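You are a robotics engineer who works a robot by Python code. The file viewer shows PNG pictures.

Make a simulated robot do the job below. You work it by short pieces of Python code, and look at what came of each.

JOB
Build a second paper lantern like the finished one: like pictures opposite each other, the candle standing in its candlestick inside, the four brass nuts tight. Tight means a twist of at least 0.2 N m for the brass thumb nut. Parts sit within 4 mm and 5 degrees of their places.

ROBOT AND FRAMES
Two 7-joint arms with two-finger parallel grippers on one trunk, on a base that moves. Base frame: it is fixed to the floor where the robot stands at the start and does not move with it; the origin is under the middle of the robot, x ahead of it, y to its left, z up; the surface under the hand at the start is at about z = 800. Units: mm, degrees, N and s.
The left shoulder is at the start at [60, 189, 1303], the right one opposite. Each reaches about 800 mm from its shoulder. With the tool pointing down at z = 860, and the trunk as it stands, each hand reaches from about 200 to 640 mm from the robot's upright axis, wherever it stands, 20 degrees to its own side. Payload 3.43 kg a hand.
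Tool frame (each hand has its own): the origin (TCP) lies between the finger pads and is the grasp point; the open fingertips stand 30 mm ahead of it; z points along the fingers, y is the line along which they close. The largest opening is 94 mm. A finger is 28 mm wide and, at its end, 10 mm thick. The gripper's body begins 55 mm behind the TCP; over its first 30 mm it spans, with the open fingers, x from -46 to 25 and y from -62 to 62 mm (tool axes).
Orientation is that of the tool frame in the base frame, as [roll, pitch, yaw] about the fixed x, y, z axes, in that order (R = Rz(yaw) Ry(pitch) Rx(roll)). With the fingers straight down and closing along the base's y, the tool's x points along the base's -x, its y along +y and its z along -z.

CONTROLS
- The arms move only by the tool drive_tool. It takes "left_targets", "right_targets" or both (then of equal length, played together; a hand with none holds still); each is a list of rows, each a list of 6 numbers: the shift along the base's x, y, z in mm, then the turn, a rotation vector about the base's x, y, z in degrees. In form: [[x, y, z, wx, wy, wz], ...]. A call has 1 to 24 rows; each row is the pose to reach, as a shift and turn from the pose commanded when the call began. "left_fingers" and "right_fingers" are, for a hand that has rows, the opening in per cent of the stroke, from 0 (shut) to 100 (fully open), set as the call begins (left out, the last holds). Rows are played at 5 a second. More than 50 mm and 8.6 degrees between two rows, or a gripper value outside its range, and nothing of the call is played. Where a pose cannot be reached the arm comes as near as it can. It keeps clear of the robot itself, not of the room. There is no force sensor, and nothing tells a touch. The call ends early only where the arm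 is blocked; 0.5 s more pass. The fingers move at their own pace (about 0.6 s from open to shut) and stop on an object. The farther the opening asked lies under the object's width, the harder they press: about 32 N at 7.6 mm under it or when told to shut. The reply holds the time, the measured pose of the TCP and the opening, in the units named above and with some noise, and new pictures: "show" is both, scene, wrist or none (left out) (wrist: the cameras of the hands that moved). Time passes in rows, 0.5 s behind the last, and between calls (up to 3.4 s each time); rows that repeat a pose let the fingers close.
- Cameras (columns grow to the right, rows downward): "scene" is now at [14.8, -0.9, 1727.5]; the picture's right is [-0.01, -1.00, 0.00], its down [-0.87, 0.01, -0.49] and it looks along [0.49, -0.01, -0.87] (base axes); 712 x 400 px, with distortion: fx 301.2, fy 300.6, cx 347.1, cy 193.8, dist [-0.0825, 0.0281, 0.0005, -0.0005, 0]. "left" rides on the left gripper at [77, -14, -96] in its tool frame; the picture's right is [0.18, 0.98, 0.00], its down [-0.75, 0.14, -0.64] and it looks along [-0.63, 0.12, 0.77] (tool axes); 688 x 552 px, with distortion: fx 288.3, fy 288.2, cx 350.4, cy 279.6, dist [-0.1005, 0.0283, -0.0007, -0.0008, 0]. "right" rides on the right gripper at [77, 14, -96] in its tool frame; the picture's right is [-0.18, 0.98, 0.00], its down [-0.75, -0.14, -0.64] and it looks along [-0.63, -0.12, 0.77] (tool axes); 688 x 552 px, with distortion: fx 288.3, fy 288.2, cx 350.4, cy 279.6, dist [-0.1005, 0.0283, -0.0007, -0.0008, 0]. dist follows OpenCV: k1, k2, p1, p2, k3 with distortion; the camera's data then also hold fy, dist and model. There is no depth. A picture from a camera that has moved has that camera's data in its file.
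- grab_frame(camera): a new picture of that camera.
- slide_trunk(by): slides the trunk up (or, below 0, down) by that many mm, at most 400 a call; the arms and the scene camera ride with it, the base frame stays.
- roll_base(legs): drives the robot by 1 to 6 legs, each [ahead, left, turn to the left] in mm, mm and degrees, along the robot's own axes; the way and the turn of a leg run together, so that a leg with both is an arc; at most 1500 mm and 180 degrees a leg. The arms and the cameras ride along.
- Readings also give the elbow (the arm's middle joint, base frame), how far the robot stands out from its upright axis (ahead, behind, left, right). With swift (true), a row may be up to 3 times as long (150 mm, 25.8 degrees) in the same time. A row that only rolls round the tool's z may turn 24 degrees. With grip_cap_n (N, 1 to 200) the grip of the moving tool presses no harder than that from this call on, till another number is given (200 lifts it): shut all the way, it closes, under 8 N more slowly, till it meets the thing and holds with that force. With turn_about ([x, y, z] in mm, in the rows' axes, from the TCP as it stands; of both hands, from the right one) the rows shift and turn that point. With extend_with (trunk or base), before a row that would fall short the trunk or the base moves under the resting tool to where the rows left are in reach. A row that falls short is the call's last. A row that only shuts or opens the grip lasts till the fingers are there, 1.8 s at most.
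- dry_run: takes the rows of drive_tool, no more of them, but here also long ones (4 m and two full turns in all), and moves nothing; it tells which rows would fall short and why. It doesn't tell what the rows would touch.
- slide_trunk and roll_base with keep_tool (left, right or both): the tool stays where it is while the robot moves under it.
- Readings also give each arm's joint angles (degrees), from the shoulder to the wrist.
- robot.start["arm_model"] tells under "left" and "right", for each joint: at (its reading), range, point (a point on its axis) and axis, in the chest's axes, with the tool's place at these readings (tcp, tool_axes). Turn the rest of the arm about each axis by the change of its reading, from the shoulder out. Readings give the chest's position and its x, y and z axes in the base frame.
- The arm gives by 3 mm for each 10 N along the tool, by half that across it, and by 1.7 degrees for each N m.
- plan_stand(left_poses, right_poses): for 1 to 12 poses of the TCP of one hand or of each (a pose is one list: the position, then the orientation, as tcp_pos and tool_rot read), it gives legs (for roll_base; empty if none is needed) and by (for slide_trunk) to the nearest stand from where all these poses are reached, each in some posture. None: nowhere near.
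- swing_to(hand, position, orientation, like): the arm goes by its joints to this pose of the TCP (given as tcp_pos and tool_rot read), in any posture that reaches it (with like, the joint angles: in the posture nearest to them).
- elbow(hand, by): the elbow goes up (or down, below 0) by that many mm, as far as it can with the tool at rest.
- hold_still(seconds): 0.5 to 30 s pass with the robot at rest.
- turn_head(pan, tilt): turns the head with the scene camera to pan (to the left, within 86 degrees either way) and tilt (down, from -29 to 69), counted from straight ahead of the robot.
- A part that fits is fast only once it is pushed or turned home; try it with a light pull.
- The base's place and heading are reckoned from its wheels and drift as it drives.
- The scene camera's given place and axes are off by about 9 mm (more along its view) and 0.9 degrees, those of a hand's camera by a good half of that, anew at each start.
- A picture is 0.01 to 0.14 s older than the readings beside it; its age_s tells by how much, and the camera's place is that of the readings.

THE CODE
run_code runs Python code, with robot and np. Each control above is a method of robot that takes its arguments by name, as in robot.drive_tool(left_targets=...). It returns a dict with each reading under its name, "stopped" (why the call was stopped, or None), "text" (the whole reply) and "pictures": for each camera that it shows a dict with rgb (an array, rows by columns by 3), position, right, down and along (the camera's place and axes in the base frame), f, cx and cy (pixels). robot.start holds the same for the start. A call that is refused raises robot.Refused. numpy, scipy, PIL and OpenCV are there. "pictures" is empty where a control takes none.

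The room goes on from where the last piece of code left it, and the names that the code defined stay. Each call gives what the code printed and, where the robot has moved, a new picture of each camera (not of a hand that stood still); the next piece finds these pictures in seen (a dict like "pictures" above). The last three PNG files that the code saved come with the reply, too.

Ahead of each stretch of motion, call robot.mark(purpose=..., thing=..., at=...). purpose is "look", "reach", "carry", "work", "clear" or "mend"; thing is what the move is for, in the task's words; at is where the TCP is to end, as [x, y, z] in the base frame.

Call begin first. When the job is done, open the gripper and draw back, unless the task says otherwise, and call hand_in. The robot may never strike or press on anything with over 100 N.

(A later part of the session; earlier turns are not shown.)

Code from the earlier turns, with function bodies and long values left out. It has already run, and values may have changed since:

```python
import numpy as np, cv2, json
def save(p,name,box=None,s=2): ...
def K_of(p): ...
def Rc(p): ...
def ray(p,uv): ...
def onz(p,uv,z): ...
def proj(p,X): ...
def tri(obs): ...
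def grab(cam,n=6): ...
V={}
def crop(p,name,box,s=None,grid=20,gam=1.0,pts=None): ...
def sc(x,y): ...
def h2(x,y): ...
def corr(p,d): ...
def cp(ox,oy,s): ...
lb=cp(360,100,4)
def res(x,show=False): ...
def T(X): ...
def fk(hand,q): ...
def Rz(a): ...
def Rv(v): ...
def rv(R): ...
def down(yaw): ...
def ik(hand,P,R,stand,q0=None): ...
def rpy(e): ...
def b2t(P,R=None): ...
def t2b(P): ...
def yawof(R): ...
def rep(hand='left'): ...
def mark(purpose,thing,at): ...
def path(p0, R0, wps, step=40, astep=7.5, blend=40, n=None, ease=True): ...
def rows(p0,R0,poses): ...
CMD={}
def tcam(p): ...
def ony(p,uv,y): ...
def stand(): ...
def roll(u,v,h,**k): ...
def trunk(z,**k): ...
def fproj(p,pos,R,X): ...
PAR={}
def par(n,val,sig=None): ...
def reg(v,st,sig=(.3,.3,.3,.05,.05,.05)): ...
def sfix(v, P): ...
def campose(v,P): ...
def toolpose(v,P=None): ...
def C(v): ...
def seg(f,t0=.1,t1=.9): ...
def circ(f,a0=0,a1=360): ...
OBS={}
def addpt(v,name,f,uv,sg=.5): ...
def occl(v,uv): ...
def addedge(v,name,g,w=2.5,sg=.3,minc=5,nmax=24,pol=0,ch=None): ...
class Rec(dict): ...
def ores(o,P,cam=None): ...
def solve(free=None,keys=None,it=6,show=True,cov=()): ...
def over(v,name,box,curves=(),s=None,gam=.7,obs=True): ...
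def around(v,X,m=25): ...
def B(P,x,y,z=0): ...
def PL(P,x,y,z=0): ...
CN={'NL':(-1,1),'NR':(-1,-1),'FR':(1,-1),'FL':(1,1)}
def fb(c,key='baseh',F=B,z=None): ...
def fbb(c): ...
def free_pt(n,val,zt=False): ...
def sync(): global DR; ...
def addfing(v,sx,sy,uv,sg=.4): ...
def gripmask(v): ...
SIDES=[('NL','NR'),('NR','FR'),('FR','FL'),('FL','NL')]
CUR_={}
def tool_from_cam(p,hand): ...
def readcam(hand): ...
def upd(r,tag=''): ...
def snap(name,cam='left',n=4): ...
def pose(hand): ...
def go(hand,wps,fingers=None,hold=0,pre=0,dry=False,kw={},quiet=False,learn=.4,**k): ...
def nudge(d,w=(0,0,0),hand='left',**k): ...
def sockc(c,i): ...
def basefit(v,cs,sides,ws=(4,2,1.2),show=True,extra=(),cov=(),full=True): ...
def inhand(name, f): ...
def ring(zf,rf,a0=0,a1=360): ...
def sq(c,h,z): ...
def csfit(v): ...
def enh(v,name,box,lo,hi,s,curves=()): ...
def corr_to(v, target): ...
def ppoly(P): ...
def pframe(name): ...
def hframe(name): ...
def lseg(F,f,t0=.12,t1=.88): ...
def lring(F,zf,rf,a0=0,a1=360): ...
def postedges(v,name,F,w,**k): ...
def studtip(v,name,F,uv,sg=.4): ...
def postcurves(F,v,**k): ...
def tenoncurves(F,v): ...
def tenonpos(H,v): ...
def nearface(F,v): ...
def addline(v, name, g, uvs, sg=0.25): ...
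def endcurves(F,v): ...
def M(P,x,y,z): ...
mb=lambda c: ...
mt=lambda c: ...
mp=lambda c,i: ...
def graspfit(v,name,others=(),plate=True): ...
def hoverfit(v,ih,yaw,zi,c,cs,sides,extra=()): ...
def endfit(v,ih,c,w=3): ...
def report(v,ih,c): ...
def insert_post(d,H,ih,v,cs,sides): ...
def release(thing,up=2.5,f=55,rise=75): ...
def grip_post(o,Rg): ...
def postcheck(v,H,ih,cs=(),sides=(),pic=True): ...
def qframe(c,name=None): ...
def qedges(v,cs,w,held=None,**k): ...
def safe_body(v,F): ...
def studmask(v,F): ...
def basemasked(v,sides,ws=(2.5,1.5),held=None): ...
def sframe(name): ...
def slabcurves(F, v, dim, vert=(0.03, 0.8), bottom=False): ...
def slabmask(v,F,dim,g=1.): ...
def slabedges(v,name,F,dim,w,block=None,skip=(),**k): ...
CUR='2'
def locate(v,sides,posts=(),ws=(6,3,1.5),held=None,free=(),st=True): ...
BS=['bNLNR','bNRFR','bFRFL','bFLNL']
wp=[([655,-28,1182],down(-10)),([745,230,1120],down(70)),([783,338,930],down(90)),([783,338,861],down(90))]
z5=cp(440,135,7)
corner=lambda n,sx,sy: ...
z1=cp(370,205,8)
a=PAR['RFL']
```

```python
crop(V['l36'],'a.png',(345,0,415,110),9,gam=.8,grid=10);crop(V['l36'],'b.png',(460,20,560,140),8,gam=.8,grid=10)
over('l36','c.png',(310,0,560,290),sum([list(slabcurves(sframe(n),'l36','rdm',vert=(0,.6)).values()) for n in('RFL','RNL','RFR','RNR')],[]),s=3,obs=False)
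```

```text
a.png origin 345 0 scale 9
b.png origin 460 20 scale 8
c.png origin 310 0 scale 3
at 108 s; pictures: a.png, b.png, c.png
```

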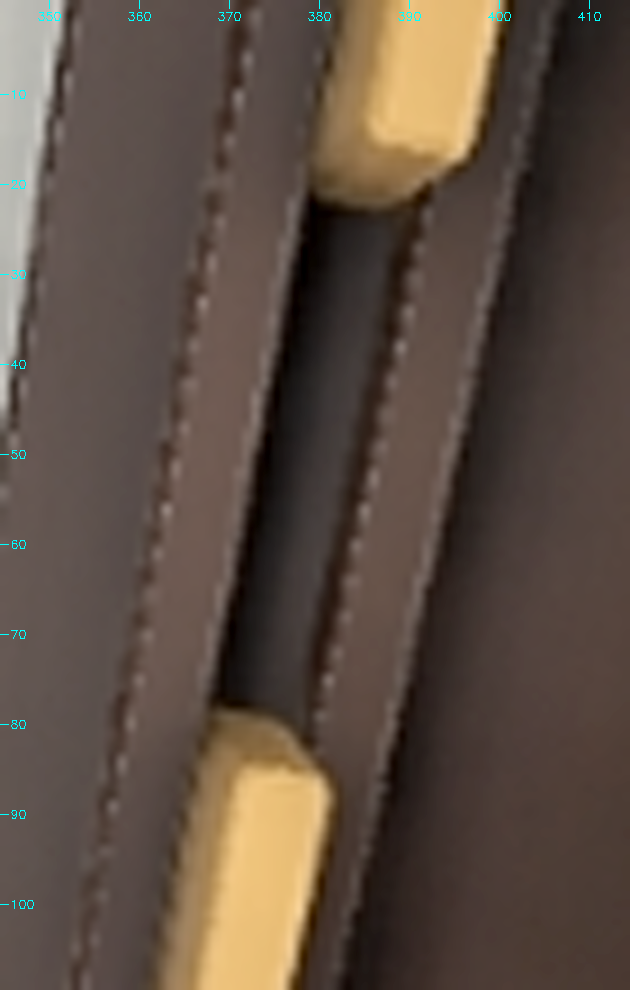

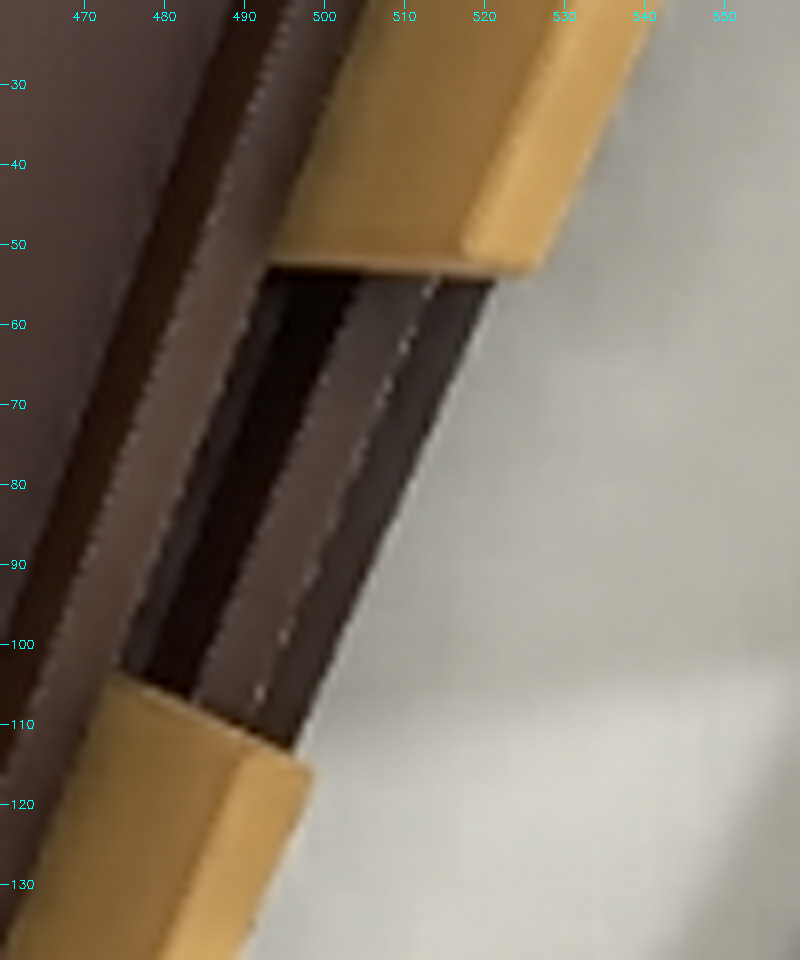

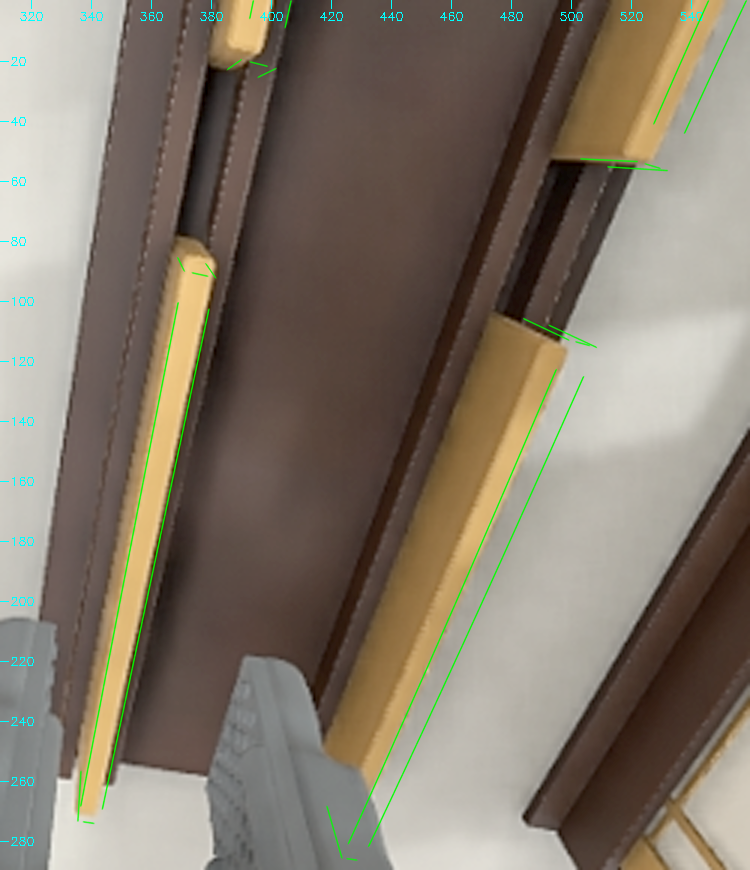

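```python
par('railz',[845.])
def rframe(name):
    def F(P,v=None):
        a=P[name];return np.r_[a[:2],P['railz'][0]],Rv([0,a[3],0])@Rz(a[2])
    return F
for n in('FL','NL','FR','NR'): a=PAR['R'+n];par('r_'+n,[a[0],a[1],90,0],[10,10,.5,1.5])
cornr=lambda n,sx,sy:(lambda P:(lambda o,R:o+R@[sx*P['rdm'][0],sy*P['rdm'][1],0])(*rframe(n)(P)))
for k in[q for q in OBS if q[1][:2] in('rF','rN')]:
    o=OBS[k];addpt(k[0],k[1],cornr('r_'+k[1][1:3],-1 if k[1][3]=='a' else 1,-1),o[3][0],.7)
za=cp(345,0,9);zb=cp(460,20,8)
addpt('l36','rFLa',cornr('r_FL',-1,0),za(285,768));addpt('l36','rFRb',cornr('r_FR',1,0),za(418,158));addpt('l36','rNLa',cornr('r_NL',-1,0),zb(282,762));addpt('l36','rNRb',cornr('r_NR',1,0),zb(498,266));addpt('l36','rFLb',cornr('r_FL',1,0),(338,271.3))
fr=lambda n:n[:2]=='r_' or n in('railz','v_l36','rdm')
solve(free=fr,keys=lambda k:k[1][:2] in('rF','rN','r_'),show=False)
for w in(2,1.2):
    cs=[]
    for n in('FL','NL','FR','NR'):
        cs+=slabedges('l36','r_'+n,rframe('r_'+n),'rdm',w,vert=None)
        if n[1]=='L': slabedges('l35','r_'+n,rframe('r_'+n),'rdm',w,vert=(0,.5))
    solve(free=fr,keys=lambda k:k[1][:2] in('rF','rN','r_'),show=w<2,cov=['r_FL','r_NL','r_FR','r_NR','railz','rdm'] if w<2 else [])
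over('l36','c.png',(310,0,560,290),cs,s=3,obs=False);print(toolpose('l36')[0],CMD['left'][0])
print('slot wall top', [ (z,onz(C('l36'),zb(110,668),z)) for z in(815,820,825)])
```

```text
l35 111 mad 0.15 [ 0.18  0.23  0.9   0.02  0.08 -0.03] [('rNLb', -0.3)]
l0 6 mad 0.20 [-0.69 -0.4   0.08  0.03 -0.03  0.02] [('rFRa', 0.8)]
l1 6 mad 0.47 [ 0.86  0.7   0.52 -0.12  0.04 -0.02] []
l30 2 mad 1.00 [-0.13 -0.01 -0.24  0.05  0.06 -0.03] [('rNRa', -0.0)]
l36 87 mad 0.10 [-0.38  1.19  0.79  0.01  0.02 -0.03] [('rNLa', -0.1), ('rNRb', 0.4)]
r_FL [787.87 340.23  89.65  -0.53] +- [0.3  0.47 0.09 0.98]
r_NL [717.82 340.33  89.65   0.98] +- [0.19 0.47 0.1  0.83]
r_FR [786.93 179.88  89.82   0.  ] +- [0.66 0.3  0.47 1.5 ]
r_NR [716.89 180.95  89.74   0.61] +- [0.41 0.3  0.34 1.4 ]
railz [845.02] +- [0.55]
rdm [65.23  2.78 37.99] +- [0.15 0.04 2.  ]
c.png origin 310 0 scale 3
[788.05 340.15 924.9 ] [787.88 339.47 924.7 ]
slot wall top [(815, array([720.41, 274.7 , 815.  ])), (820, array([722.41, 274.37, 820.  ])), (825, array([724.42, 274.04, 825.  ]))]
at 108 s; pictures: c.png
```

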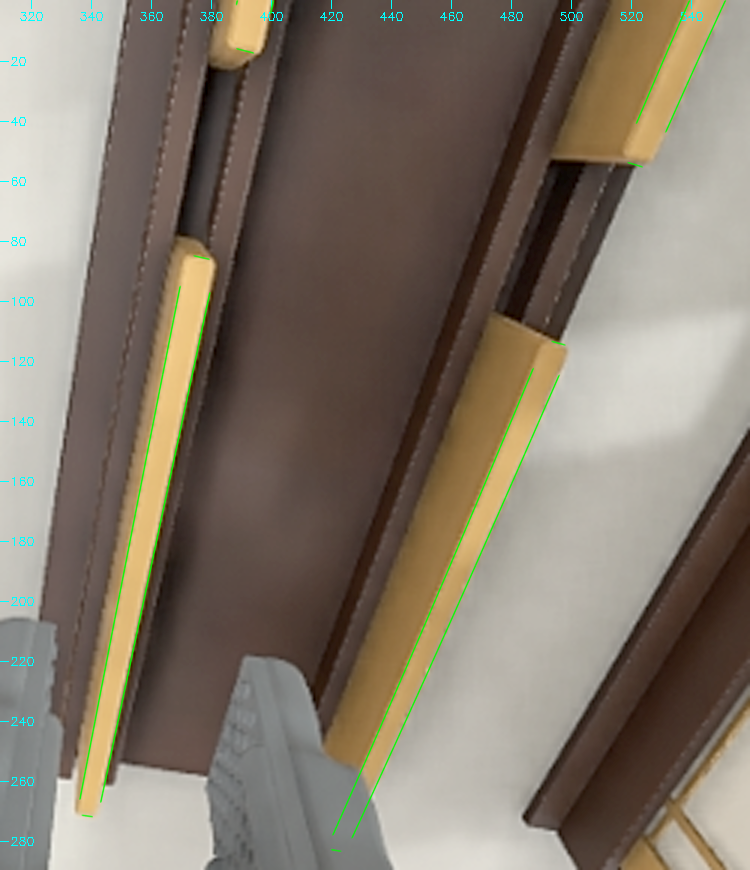

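```python
sync();a=PAR['r_FL'];t=corr_to('l36',[a[0],a[1],861]);wp=[(t,down(a[2]))]
go('left',wp,step=25,dry=True)
go('left',wp,step=25,learn=0)
def railgraspfit(v,n,others):
    snap(v)
    for w in(4,2,1.2):
        cs=[]
        for m in[n]+others: cs+=slabedges(v,'r_'+m,rframe('r_'+m),'rdm',w if m==n else min(w,2),vert=None)
        solve(free=lambda q:q=='v_'+v,keys=lambda k:k[0]==v,show=w<2)
    p,R=toolpose(v);o,Rr=rframe('r_'+n)(PAR);print('tool',p,'rail in tool',R.T@(o-p),'yaw',yawof(R),'tilt',np.degrees(R[:2,2]))
    over(v,'a.png',(300,0,560,335),cs,s=3,obs=False);return R.T@(o-p),R
o,Rg=railgraspfit('l37','FL',['NL'])
```

```text
every row is in reach 5
left t=109.9 pos [787.12 338.61 860.17] yaw 89.88 zaxis [-0.09 -0.08] w 30.3 q [82.8, 98.5, -5.7, 31.5, -0.1, 55.9, 52.5] chest z 1255.6
   off cmd [-0.58 -0.94 -0.63] [-0.08  0.09  0.23]
l37 64 mad 0.19 [-0.74  0.95  0.52  0.    0.01 -0.04] []
tool [786.52 339.38 860.73] rail in tool [-0.87 -1.35 15.71] yaw 89.79889059560256 tilt [-0.04 -0.07]
a.png origin 300 0 scale 3
at 110 s; pictures: scene, left, a.png
```

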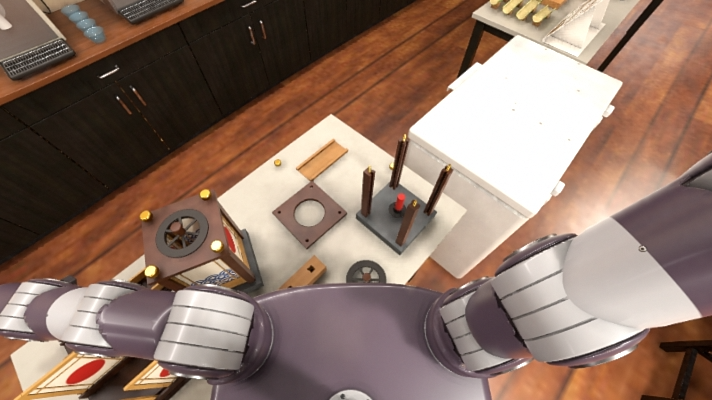

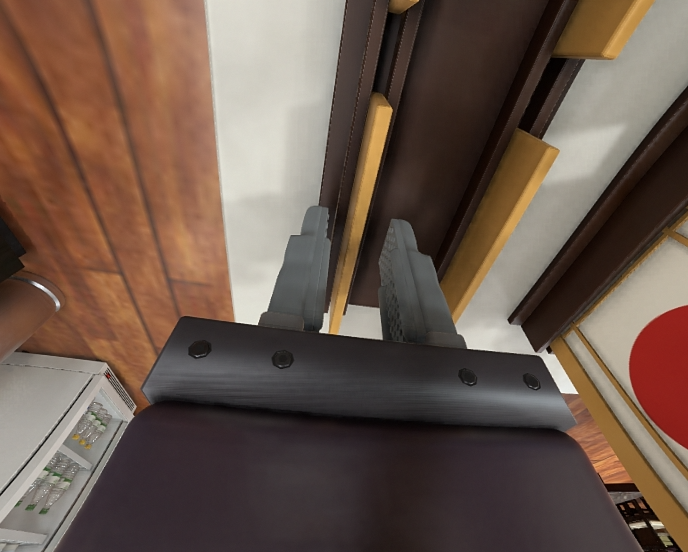

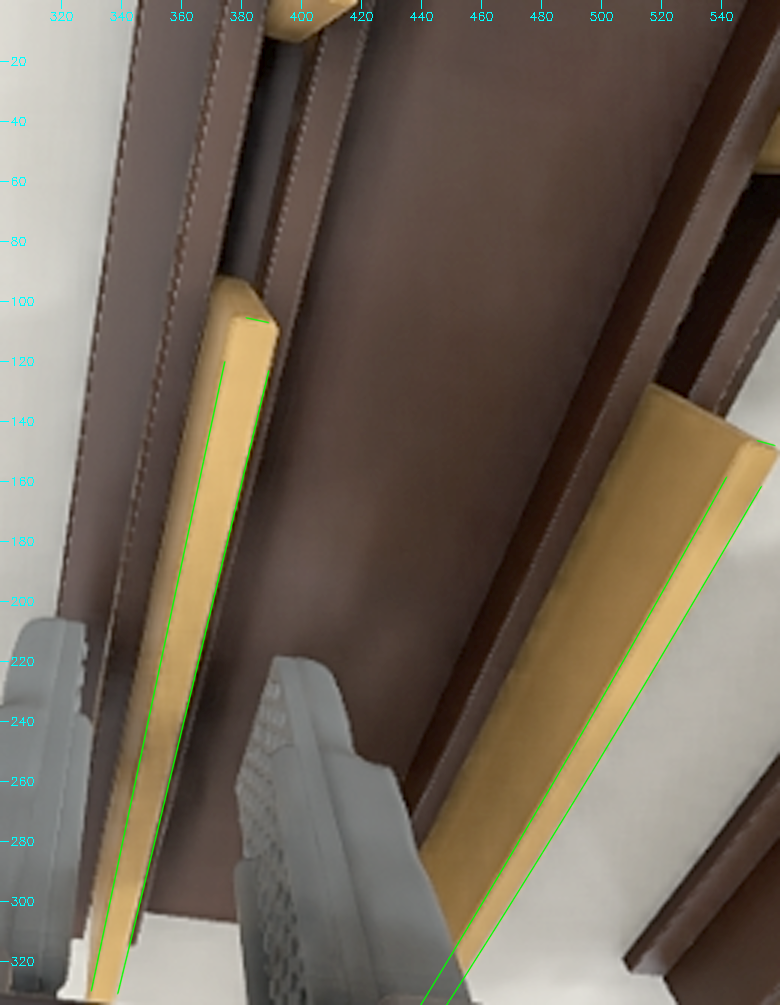

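```python
go('left',[],fingers=0,hold=1,kw=dict(grip_cap_n=32),learn=0);p,R=CMD['left'];ihz=o[2]
mark('carry','rail',[370,-448,1035])
wp=[(p+[0,0,50],R),([765,300,1010],R),([700,165,1185],R),([636,-12,1195],down(85))]
go('left',wp,step=42,blend=20,dry=True)
go('left',wp,step=42,blend=20)
snap('l38')
```

```text
left t=110.6 pos [788.37 338.56 860.75] yaw 89.62 zaxis [ 0.12 -0.1 ] w 4.9 q [82.8, 98.3, -5.6, 31.8, 0.1, 55.5, 52.1] chest z 1255.6
   off cmd [ 0.67 -0.98 -0.05] [-0.1  -0.12 -0.04]
every row is in reach 16
left t=114.2 pos [ 635.94  -11.66 1197.89] yaw 85.00 zaxis [0. 0.] w 4.8 q [43.1, 4.7, 5.1, 124.9, 0.0, 45.4, 87.2] chest z 1258.9
   off cmd [-0.06  0.34  2.89] [ 0. -0. -0.]
at 114 s; pictures: scene, left
```

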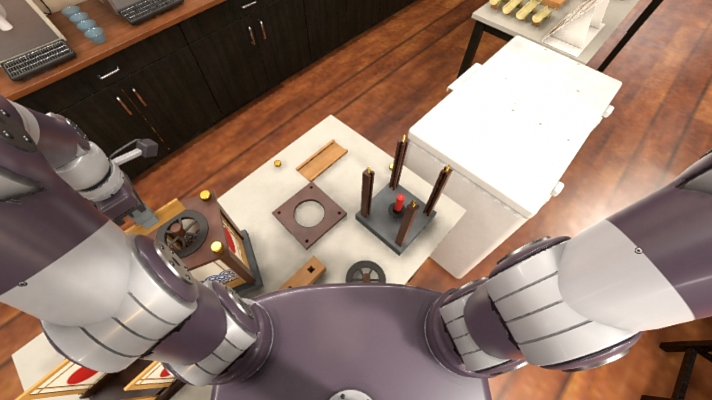

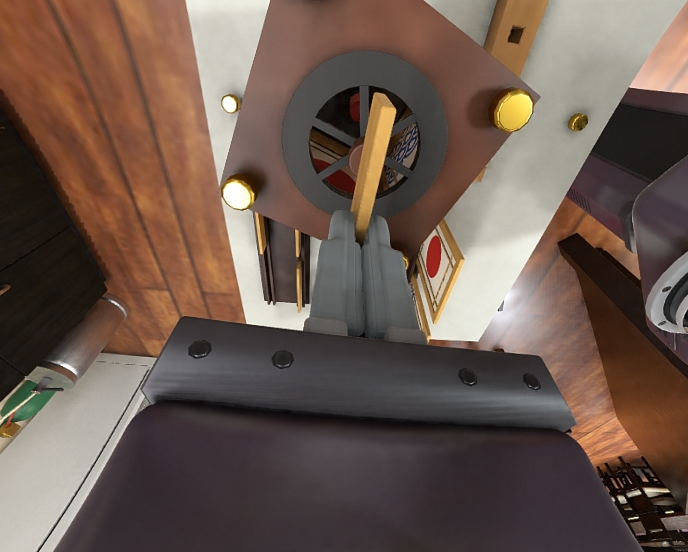

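```python
def hslab(name):  # held slab: local x = tool x, local z up
    def F(P,v):
        p,R=toolpose(v,P);a=P[name];return p+R@a[:3],R@Rv(a[3:])@np.diag([1.,-1,-1])
    return F
par('ihr',[o[0],0,ihz,0,0,0],[1,.4,.25,.4,.5,.3]);HR=hslab('ihr')
v='l38';held=slabmask(v,HR,'rdm',1.5);keep=V[v]['mask'];V[v]['mask']=keep|held
for w in(7,3,1.5):
    for k in['mNLNR','mNRFR','mFRFL','mFLNL','mlo']: addedge(v,k,CUR_[k],w=w)
    solve(free=lambda q:q=='v_'+v,keys=lambda k:k[0]==v,show=w<2)
par('mcxy',[0,0],[3,3])
CUR_['mc']=circ(lambda P:(M(P,*P['mcxy'],P['mcand'][0]),P['candr'][0]),-200,30);CUR_['mc2']=circ(lambda P:(M(P,*P['mcxy'],P['mcand'][0]),P['candr'][0]),-75,75)
for w in(2.5,1.2):
    addedge('l35','mc',CUR_['mc'],w=w);addedge(v,'mc',CUR_['mc2'],w=w)
    solve(free=lambda q:q in('mcand','mcxy'),keys=lambda k:k[1]=='mc',cov=['mcand','mcxy'])
V[v]['mask']=keep
def heldfit(v,name,dim,ws=(3,1.3),**k):
    F=hslab(name)
    for w in ws:
        cs=slabedges(v,name,F,dim,w,**k)
        solve(free=lambda q:q==name,keys=lambda k_:k_[0]==v,show=False)
    print(name,PAR[name],[(q[1],len(OBS[q][2]),round(float(np.median(ores(OBS[q],PAR))),2)) for q in OBS if q[0]==v and q[1].startswith(name)]);return cs
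cs=heldfit(v,'ihr','rdm',vert=(.05,.95),bottom=True)
over(v,'a.png',(335,80,410,160),cs+[CUR_['mc2']],s=11,gam=.5)
crop(V[v],'b.png',(335,80,410,160),11,gam=.6,grid=10)
print('nutD',*tri([(C('l38'),(230,103)),(C('l28'),(514,343))]),PAR['basez'])
```

```text
l38 71 mad 0.19 [-2.04 -1.08  0.66 -0.02  0.06  0.06] []
l35 20 mad 0.09 [ 0.18  0.23  0.9   0.02  0.08 -0.03] []
l38 12 mad 0.12 [-2.04 -1.08  0.66 -0.02  0.06  0.06] []
mcand [934.94] +- [1.09]
mcxy [0.09 0.  ] +- [0.15 0.18]
l35 19 mad 0.08 [ 0.18  0.23  0.9   0.02  0.08 -0.03] []
l38 11 mad 0.11 [-2.04 -1.08  0.66 -0.02  0.06  0.06] []
mcand [935.07] +- [1.06]
mcxy [0.06 0.01] +- [0.15 0.17]
ihr [-1.01  0.5  15.68  0.73  0.44 -0.35] [('ihr:t0', 5, -0.03), ('ihr:t1', 2, -0.2), ('ihr:v1', 8, 0.06), ('ihr:b1', 3, -0.26), ('ihr:t2', 5, 0.08), ('ihr:v2', 3, 0.81), ('ihr:b2', 8, 0.05)]
a.png origin 335 80 scale 11
b.png origin 335 80 scale 11
nutD [815.95  -8.82 812.12] [array([1.5, 1.2]), array([-1. ,  0.6])] [835.27]
at 114 s; pictures: a.png, b.png
```

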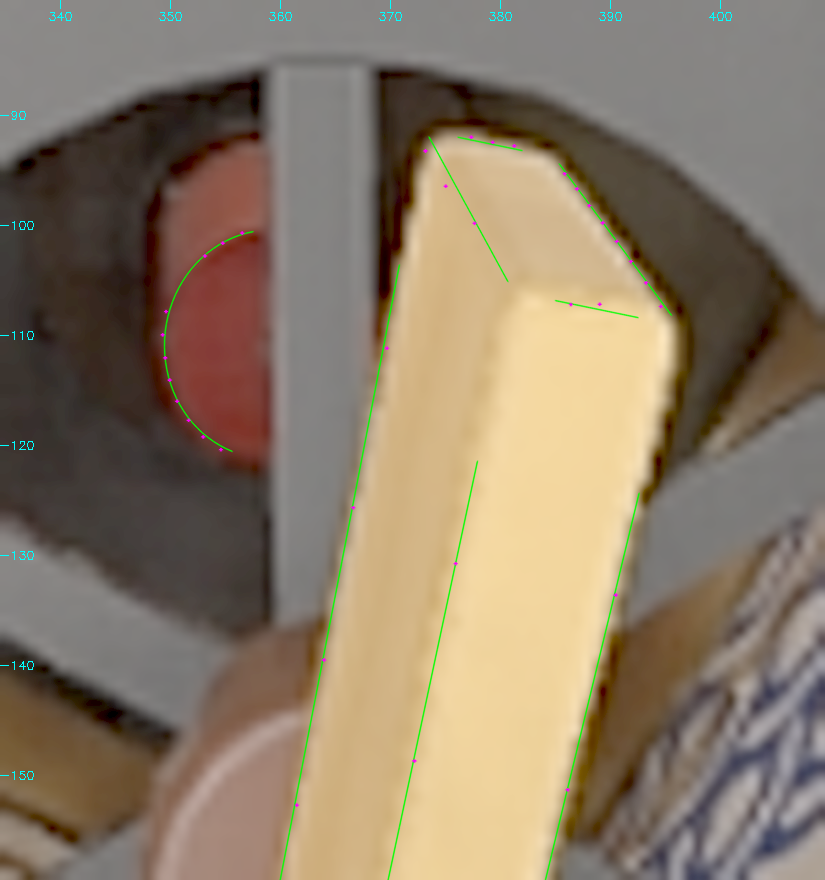

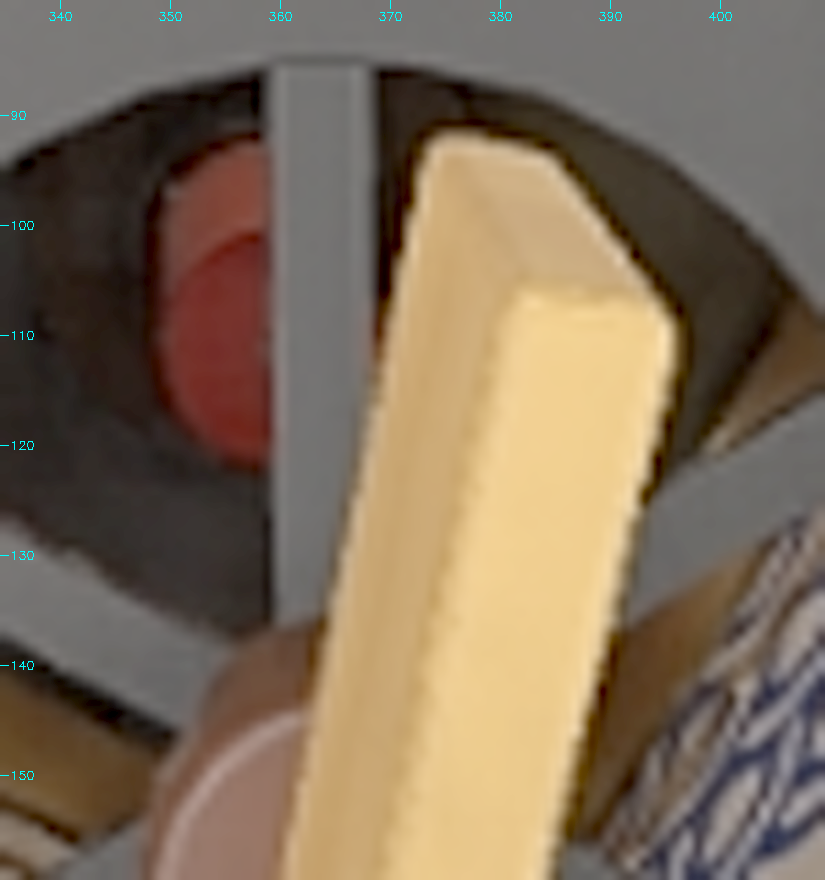

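```python
par('rdm2',[65.2,3.0,38.],[.15,.3,2]);par('ihr',[o[0],0,ihz,0,0,0],[1,.4,.25,.15,.3,.1])
for w in(2,1.2):
    cs=slabedges('l38','ihr',HR,'rdm2',w,vert=(.05,.95),bottom=True,skip=('v2','t2','t1'))
    solve(free=lambda q:q in('ihr','rdm2'),keys=lambda k:k[0]=='l38' and k[1][:3]=='ihr',cov=['ihr','rdm2'])
def groove(c,toward):   # middle of the groove's bottom at the post's top, for the groove that faces post `toward`
    o,R=qframe(c)(PAR);d=qframe(toward)(PAR)[0]-o;l=R.T@d;i=np.argmax(l[:2]);return o+R[:,i]*PAR['pdim'][2]
def side(c1,c2):
    a,b=groove(c1,c2),groove(c2,c1);return (a+b)/2,np.degrees(np.arctan2(*(b-a)[[1,0]])),np.linalg.norm(b-a)
for a,b in[('NL','FL'),('NR','FR'),('NL','NR'),('FL','FR')]: print(a,b,side(a,b))
sync();m,yw,gap=side('NL','FL');tz=m[2]+27+PAR['ihr'][2]+38
wp=[([480,-330,1185],down(20)),([m[0]+10,m[1]+12,tz+8],down(yw+2)),([m[0]-1,m[1],tz],down(yw))]
go('left',wp,step=42,blend=25,dry=True)
go('left',wp,step=42,blend=25)
snap('l39')
```

```text
l38 23 mad 0.09 [-2.04 -1.08  0.66 -0.02  0.06  0.06] []
ihr [-1.16  0.23 15.68  0.06  0.2  -0.03] +- [0.18 0.1  0.25 0.14 0.21 0.09]
rdm2 [65.19  2.81 41.4 ] +- [0.15 0.07 1.19]
l38 24 mad 0.05 [-2.04 -1.08  0.66 -0.02  0.06  0.06] []
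ihr [-1.16  0.24 15.68  0.06  0.2  -0.04] +- [0.18 0.1  0.25 0.14 0.21 0.09]
rdm2 [65.19  2.81 41.46] +- [0.15 0.07 1.19]
NL FL (array([ 370.29, -448.34, 1066.97]), np.float64(-0.25027341812199994), np.float64(131.0720399307064))
NR FR (array([ 370.27, -588.54, 1066.87]), np.float64(-0.8892784838839516), np.float64(132.4655874191883))
NL NR (array([ 300.29, -517.79, 1066.97]), np.float64(-90.311307474683), np.float64(131.24140087841596))
FL FR (array([ 440.25, -519.16, 1066.88]), np.float64(-89.65882255601292), np.float64(132.69234756494222))
every row is in reach 15
left t=118.2 pos [ 369.19 -447.47 1146.46] yaw -0.18 zaxis [-0.03 -0.04] w 4.8 q [-41.4, 33.4, 4.5, 91.0, 0.1, 50.9, 86.6] chest z 1260.2
   off cmd [-0.1   0.87 -1.19] [-0.04  0.03  0.07]
at 118 s; pictures: scene, left
```

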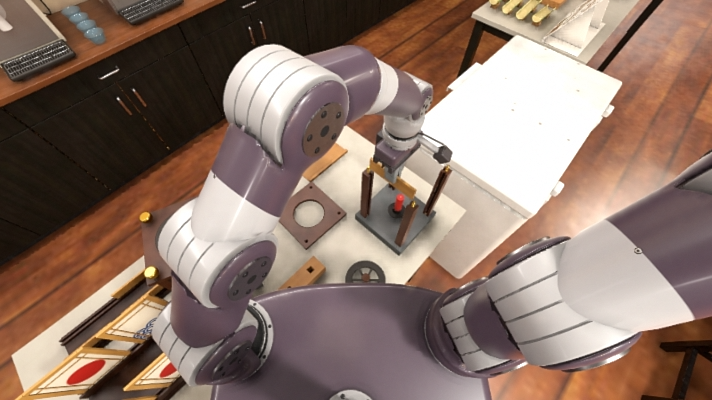

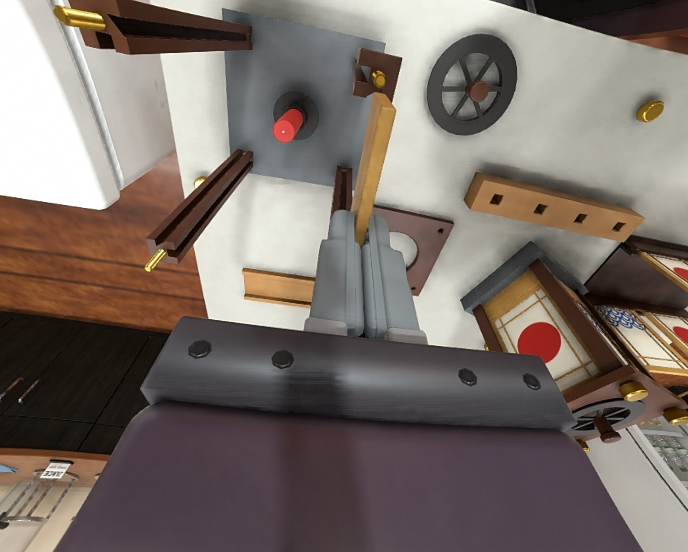

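```python
PAR['rdm2'][2]=40;PAR['rdm2'][1]=2.9
def qsolve(v,show=True):
    vs={k[0] for k in OBS if k[1][0]=='Q'}
    solve(free=lambda q:q[0]=='Q' or q in{'v_'+x for x in vs} or q=='st_'+CUR,keys=lambda k:k[0] in vs,it=2,show=[v],cov=['Q'+c for c in CN] if show else [])
def alignfit(v,ih,dim,c1,c2,posts,sides,pic=(345,35,415,125),first=4,refit=True):
    F=hslab(ih);held=slabmask(v,F,dim,1.2)
    cur=locate(v,sides,posts,ws=(first,2.5,1.3),held=held,st=False)
    if refit: qsolve(v)
    return alignrep(v,ih,dim,c1,c2,pic)
def alignrep(v,ih,dim,c1,c2,pic=(345,35,415,125)):
    F=hslab(ih);o,R=F(PAR,v);D=PAR[dim];e1=o+R@[D[0],0,-D[2]];e2=o+R@[-D[0],0,-D[2]];g1,g2=groove(c1,c2),groove(c2,c1)
    ax=(g2-g1)/np.linalg.norm(g2-g1);lat=np.cross([0,0,1],ax)
    print('near end: gap %.2f lat %.2f h %.1f | far end: gap %.2f lat %.2f h %.1f'%((e1-g1)@ax,(e1-g1)@lat,e1[2]-g1[2],(g2-e2)@ax,(e2-g2)@lat,e2[2]-g2[2]),'roll',np.degrees(R[:,2]@lat).round(2))
    d=(g1+g2)/2-(e1+e2)/2;dyaw=-np.degrees(((e2-g2)@lat-(e1-g1)@lat)/(2*D[0]))
    if pic:
        cs=list(slabcurves(F,v,dim,vert=(0,1),bottom=True).values())+list(postcurves(qframe(c1),v,vert=None).values())
        over(v,'a.png',pic,cs,s=9,obs=False,gam=.6);crop(V[v],'b.png',pic,9,gam=.6,grid=10)
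    print('d',d,'dyaw',round(dyaw,2));return d,dyaw
d,dy=alignfit('l39','ihr','rdm2','NL','FL',['NL','NR','FR'],BS)
```

```text
l39 377 mad 0.24 [ 0.36  0.24  0.95 -0.23 -0.03 -0.04] [('QFR:t0', 0.7), ('QFR:t11', 0.7)]
l39 377 mad 0.16 [ 0.04  0.04  1.5  -0.16 -0.03 -0.02] [('QNR:v7', 0.7)]
QNL [ 0.07  0.64  0.19  0.17 -0.07 -0.03] +- [0.11 0.13 0.1  0.13 0.12 0.15]
QNR [-0.51  1.29  0.22 -0.4   0.25 -0.13] +- [0.11 0.14 0.1  0.09 0.16 0.16]
QFR [-0.28 -0.17 -0.28 -0.43  0.14 -0.55] +- [0.13 0.13 0.11 0.1  0.1  0.1 ]
QFL [-0.57  0.09 -0.07 -0.3  -0.1  -0.89] +- [0.12 0.12 0.12 0.1  0.1  0.14]
near end: gap 0.74 lat 0.66 h 25.0 | far end: gap 0.45 lat 0.93 h 24.8 roll 0.28
a.png origin 345 35 scale 9
b.png origin 345 35 scale 9
d [ -0.2   -0.8  -24.91] dyaw -0.12
at 118 s; pictures: a.png, b.png
```

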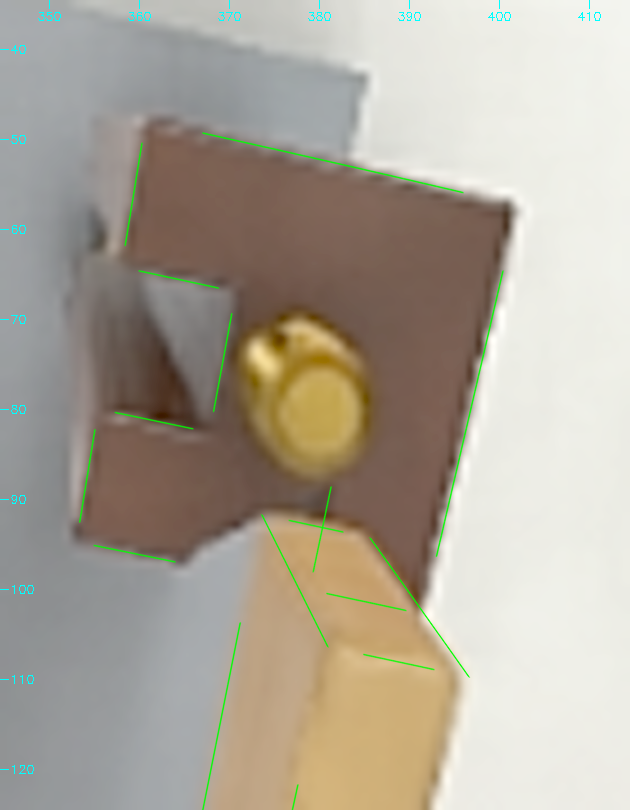

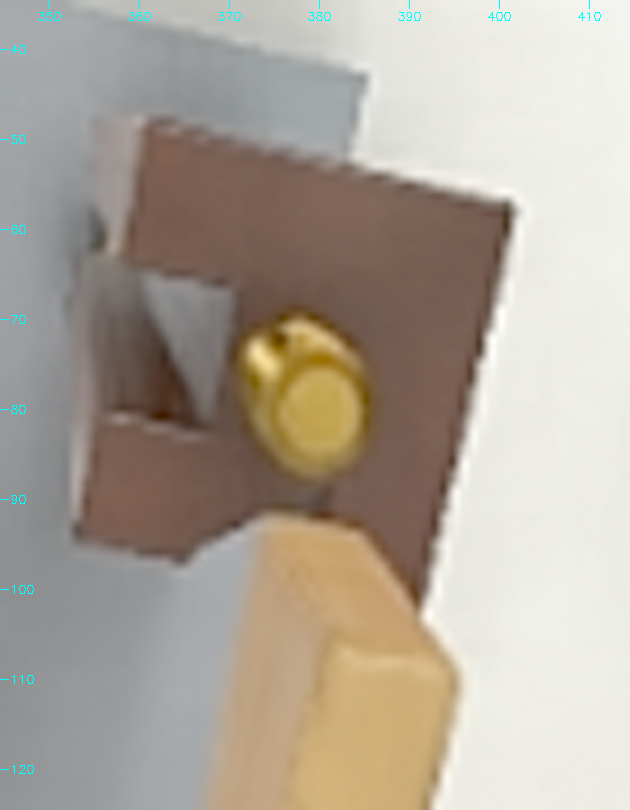

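```python
p,R=CMD['left'];R2=Rz(dy)@R
go('left',[(p+[d[0],d[1],-4],R2),(p+[d[0],d[1],d[2]+3],R2)],step=8,blend=2,learn=0)
snap('l40');d,dy=alignfit('l40','ihr','rdm2','NL','FL',['NL','NR','FR'],BS,refit=False)
```

```text
left t=119.5 pos [ 368.29 -449.75 1124.91] yaw -0.09 zaxis [-0.03 -0.01] w 4.8 q [-41.5, 35.4, 5.8, 90.7, 0.1, 48.0, 86.6] chest z 1260.2
   off cmd [-0.76 -0.96 -0.35] [0.   0.02 0.25]
l40 393 mad 0.16 [ 0.84  0.21  0.26 -0.11  0.   -0.13] []
near end: gap 0.53 lat -1.52 h 2.9 | far end: gap 0.66 lat -1.20 h 2.6 roll 0.24
a.png origin 345 35 scale 9
b.png origin 345 35 scale 9
d [ 0.07  1.36 -2.76] dyaw -0.14
at 120 s; pictures: scene, left, a.png, b.png
```

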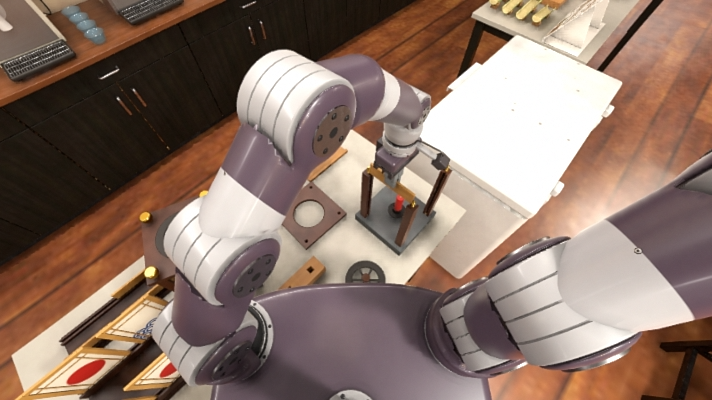

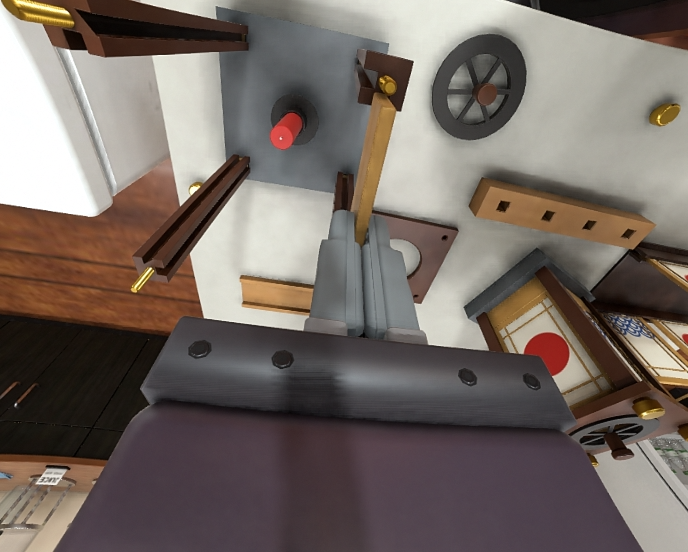

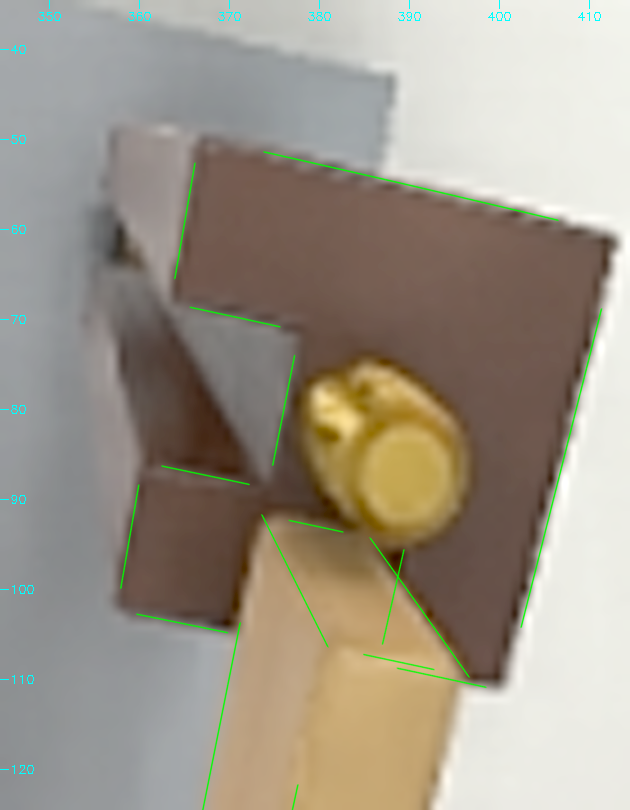

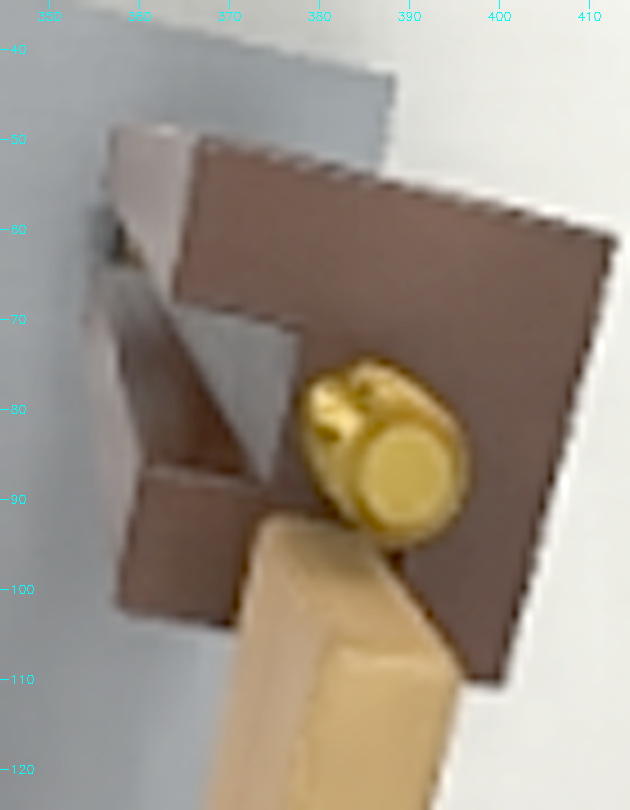

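```python
nudge([0,1.3,-0.5],[0,0,-0.1],n=1)
snap('l41');d,dy=alignfit('l41','ihr','rdm2','NL','FL',['NL','NR','FR'],BS,refit=False,pic=None)
crop(V['l41'],'b.png',(345,35,415,125),7,gam=.6,grid=10)
```

```text
left t=120.0 pos [ 369.14 -447.78 1124.35] yaw -0.15 zaxis [-0.05 -0.05] w 4.8 q [-41.5, 35.2, 6.0, 91.1, 0.1, 47.6, 86.7] chest z 1260.2
   off cmd [ 0.09 -0.3  -0.41] [-0.03  0.03  0.29]
l41 390 mad 0.16 [ 0.03 -0.17 -0.26 -0.08 -0.03 -0.05] [('QNL:v1', -0.5)]
near end: gap 0.73 lat -0.31 h 2.0 | far end: gap 0.46 lat -0.01 h 1.8 roll 0.27
d [-0.14  0.16 -1.89] dyaw -0.14
b.png origin 345 35 scale 7
at 120 s; pictures: scene, b.png
```

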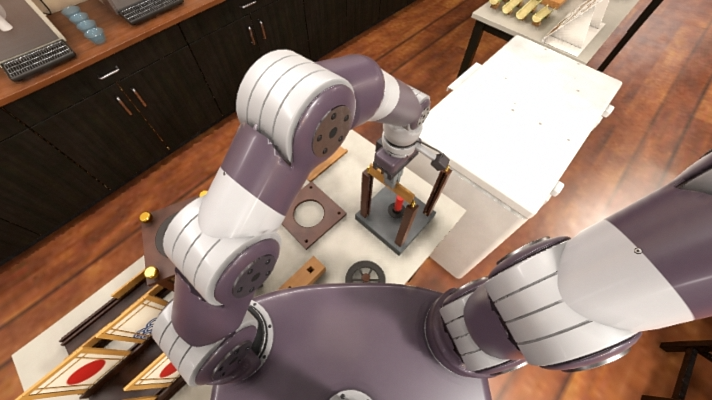

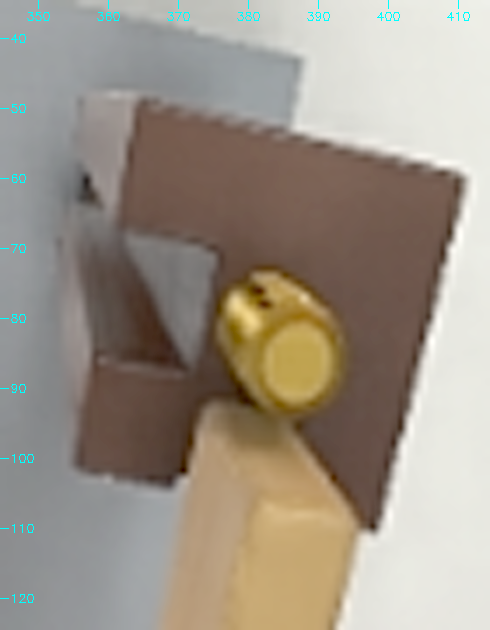

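```python
def entercheck(v,ih,dim,c1,c2,posts,sides,z0):
    snap(v);F=hslab(ih);held=slabmask(v,F,dim,1.2)
    locate(v,sides,[c for c in posts if c not in(c1,c2)],ws=(3,1.5),held=held,st=False)
    print('short by',round(toolpose(v)[0][2]-z0,2))
    alignrep(v,ih,dim,c1,c2,None)
    over(v,'a.png',(345,35,425,235),list(slabcurves(F,v,dim,vert=(0,1),bottom=True).values())+list(postcurves(qframe(c1),v,vert=None).values()),s=5,obs=False,gam=.6)
z0=toolpose('l41')[0][2]
nudge([-0.1,0.15,-7],step=3,ease=False)
entercheck('l42','ihr','rdm2','NL','FL',['NR','FR'],BS,z0-7)
```

```text
left t=120.9 pos [ 369.42 -448.8  1117.49] yaw -0.20 zaxis [-0.02 -0.06] w 4.8 q [-41.5, 35.6, 6.5, 91.2, 0.1, 46.6, 86.6] chest z 1260.2
   off cmd [ 0.47 -1.46 -0.27] [-0.05  0.01  0.24]
l42 305 mad 0.13 [-0.62  1.85  0.55 -0.03 -0.01  0.05] []
short by 0.36
near end: gap 0.60 lat 0.24 h -4.6 | far end: gap 0.59 lat 0.61 h -4.9 roll 0.24
d [ 0.   -0.42  4.75] dyaw -0.16
a.png origin 345 35 scale 5
at 121 s; pictures: scene, left, a.png
```

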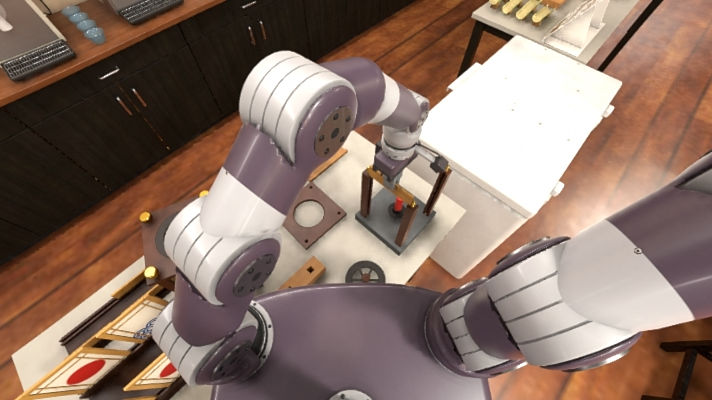

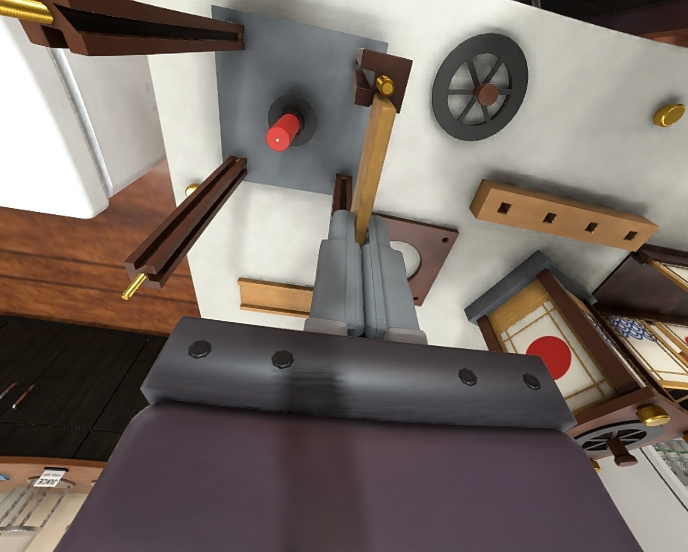

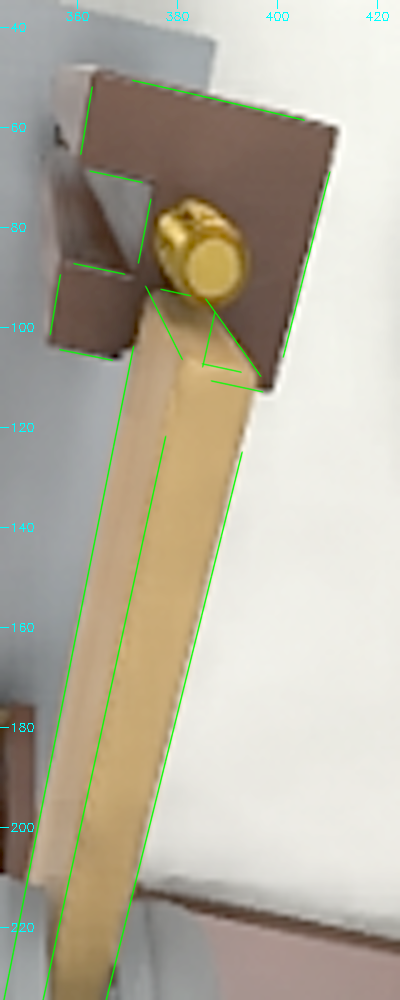

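```python
z0=toolpose('l42')[0][2]
nudge([0,-0.3,-94],step=16)
entercheck('l43','ihr','rdm2','NL','FL',['FR'],BS,z0-94)
```

```text
left t=123.0 pos [ 368.42 -448.31 1023.18] yaw -0.21 zaxis [-0.07 -0.08] w 4.8 q [-41.5, 44.7, 11.7, 89.0, 0.1, 34.5, 86.6] chest z 1260.2
   off cmd [-0.53 -0.67 -0.59] [-0.06  0.06  0.23]
l43 183 mad 0.15 [ 0.62 -0.39  0.15 -0.01  0.02  0.16] []
short by -0.9
near end: gap 1.10 lat -0.61 h -99.4 | far end: gap 0.08 lat -0.04 h -99.9 roll 0.19
d [-0.31  0.33 99.65] dyaw -0.25
a.png origin 345 35 scale 5
at 123 s; pictures: scene, left, a.png
```

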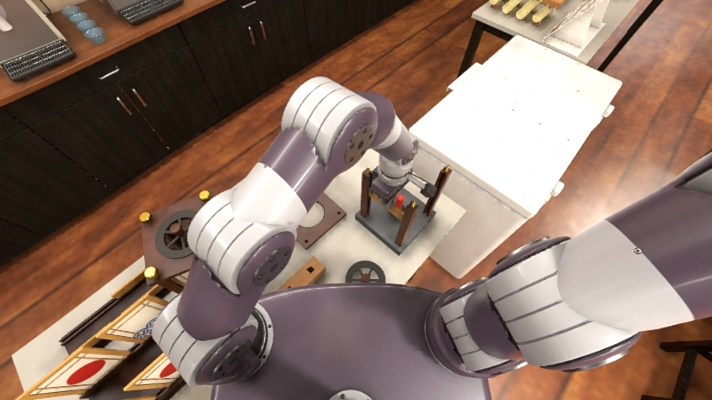

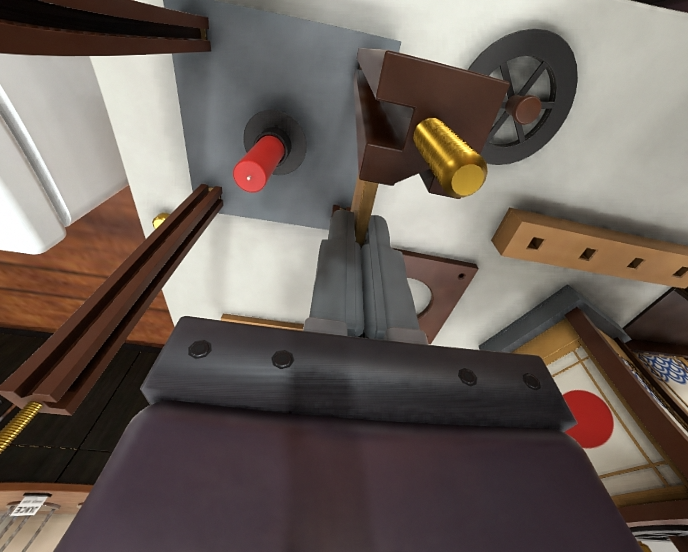

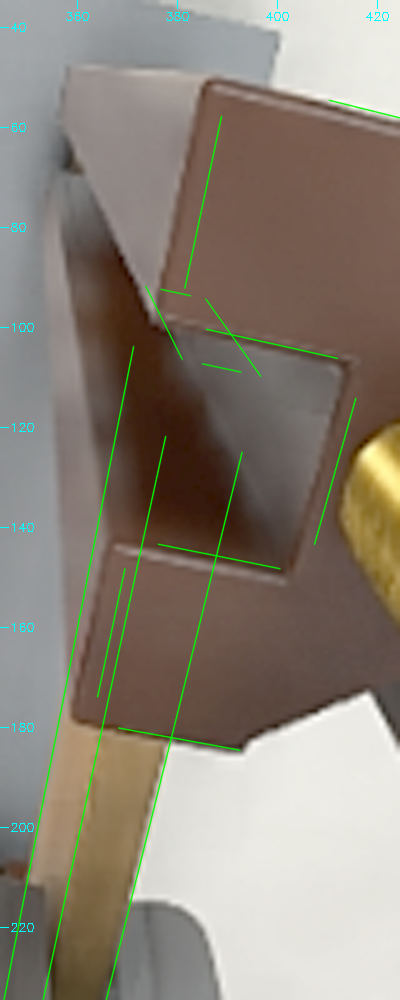

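```python
mark('clear','rail',CMD['left'][0]+[0,0,110])
go('left',[],fingers=30,hold=2,learn=0,quiet=True)
snap('l44');snap('s44','scene')
def slotframe(c1,c2,z):
    def F(P,v=None):
        a,b=fb(c1,'pitch')(P),fb(c2,'pitch')(P);return (a+b)/2+[0,0,z],Rz(np.degrees(np.arctan2(*(a-b)[[1,0]])))
    return F
basemasked('l44',BS)
over('l44','a.png',(310,130,410,230),list(slabcurves(slotframe('NL','FL',40),'l44','rdm2',vert=(0,1),bottom=True).values()),s=8,obs=False)
crop(V['s44'],'b.png',(345,130,465,265),7,gam=.7)
```

```text
a.png origin 310 130 scale 8
b.png origin 345 130 scale 7
at 124 s; pictures: scene, left, a.png, b.png
```

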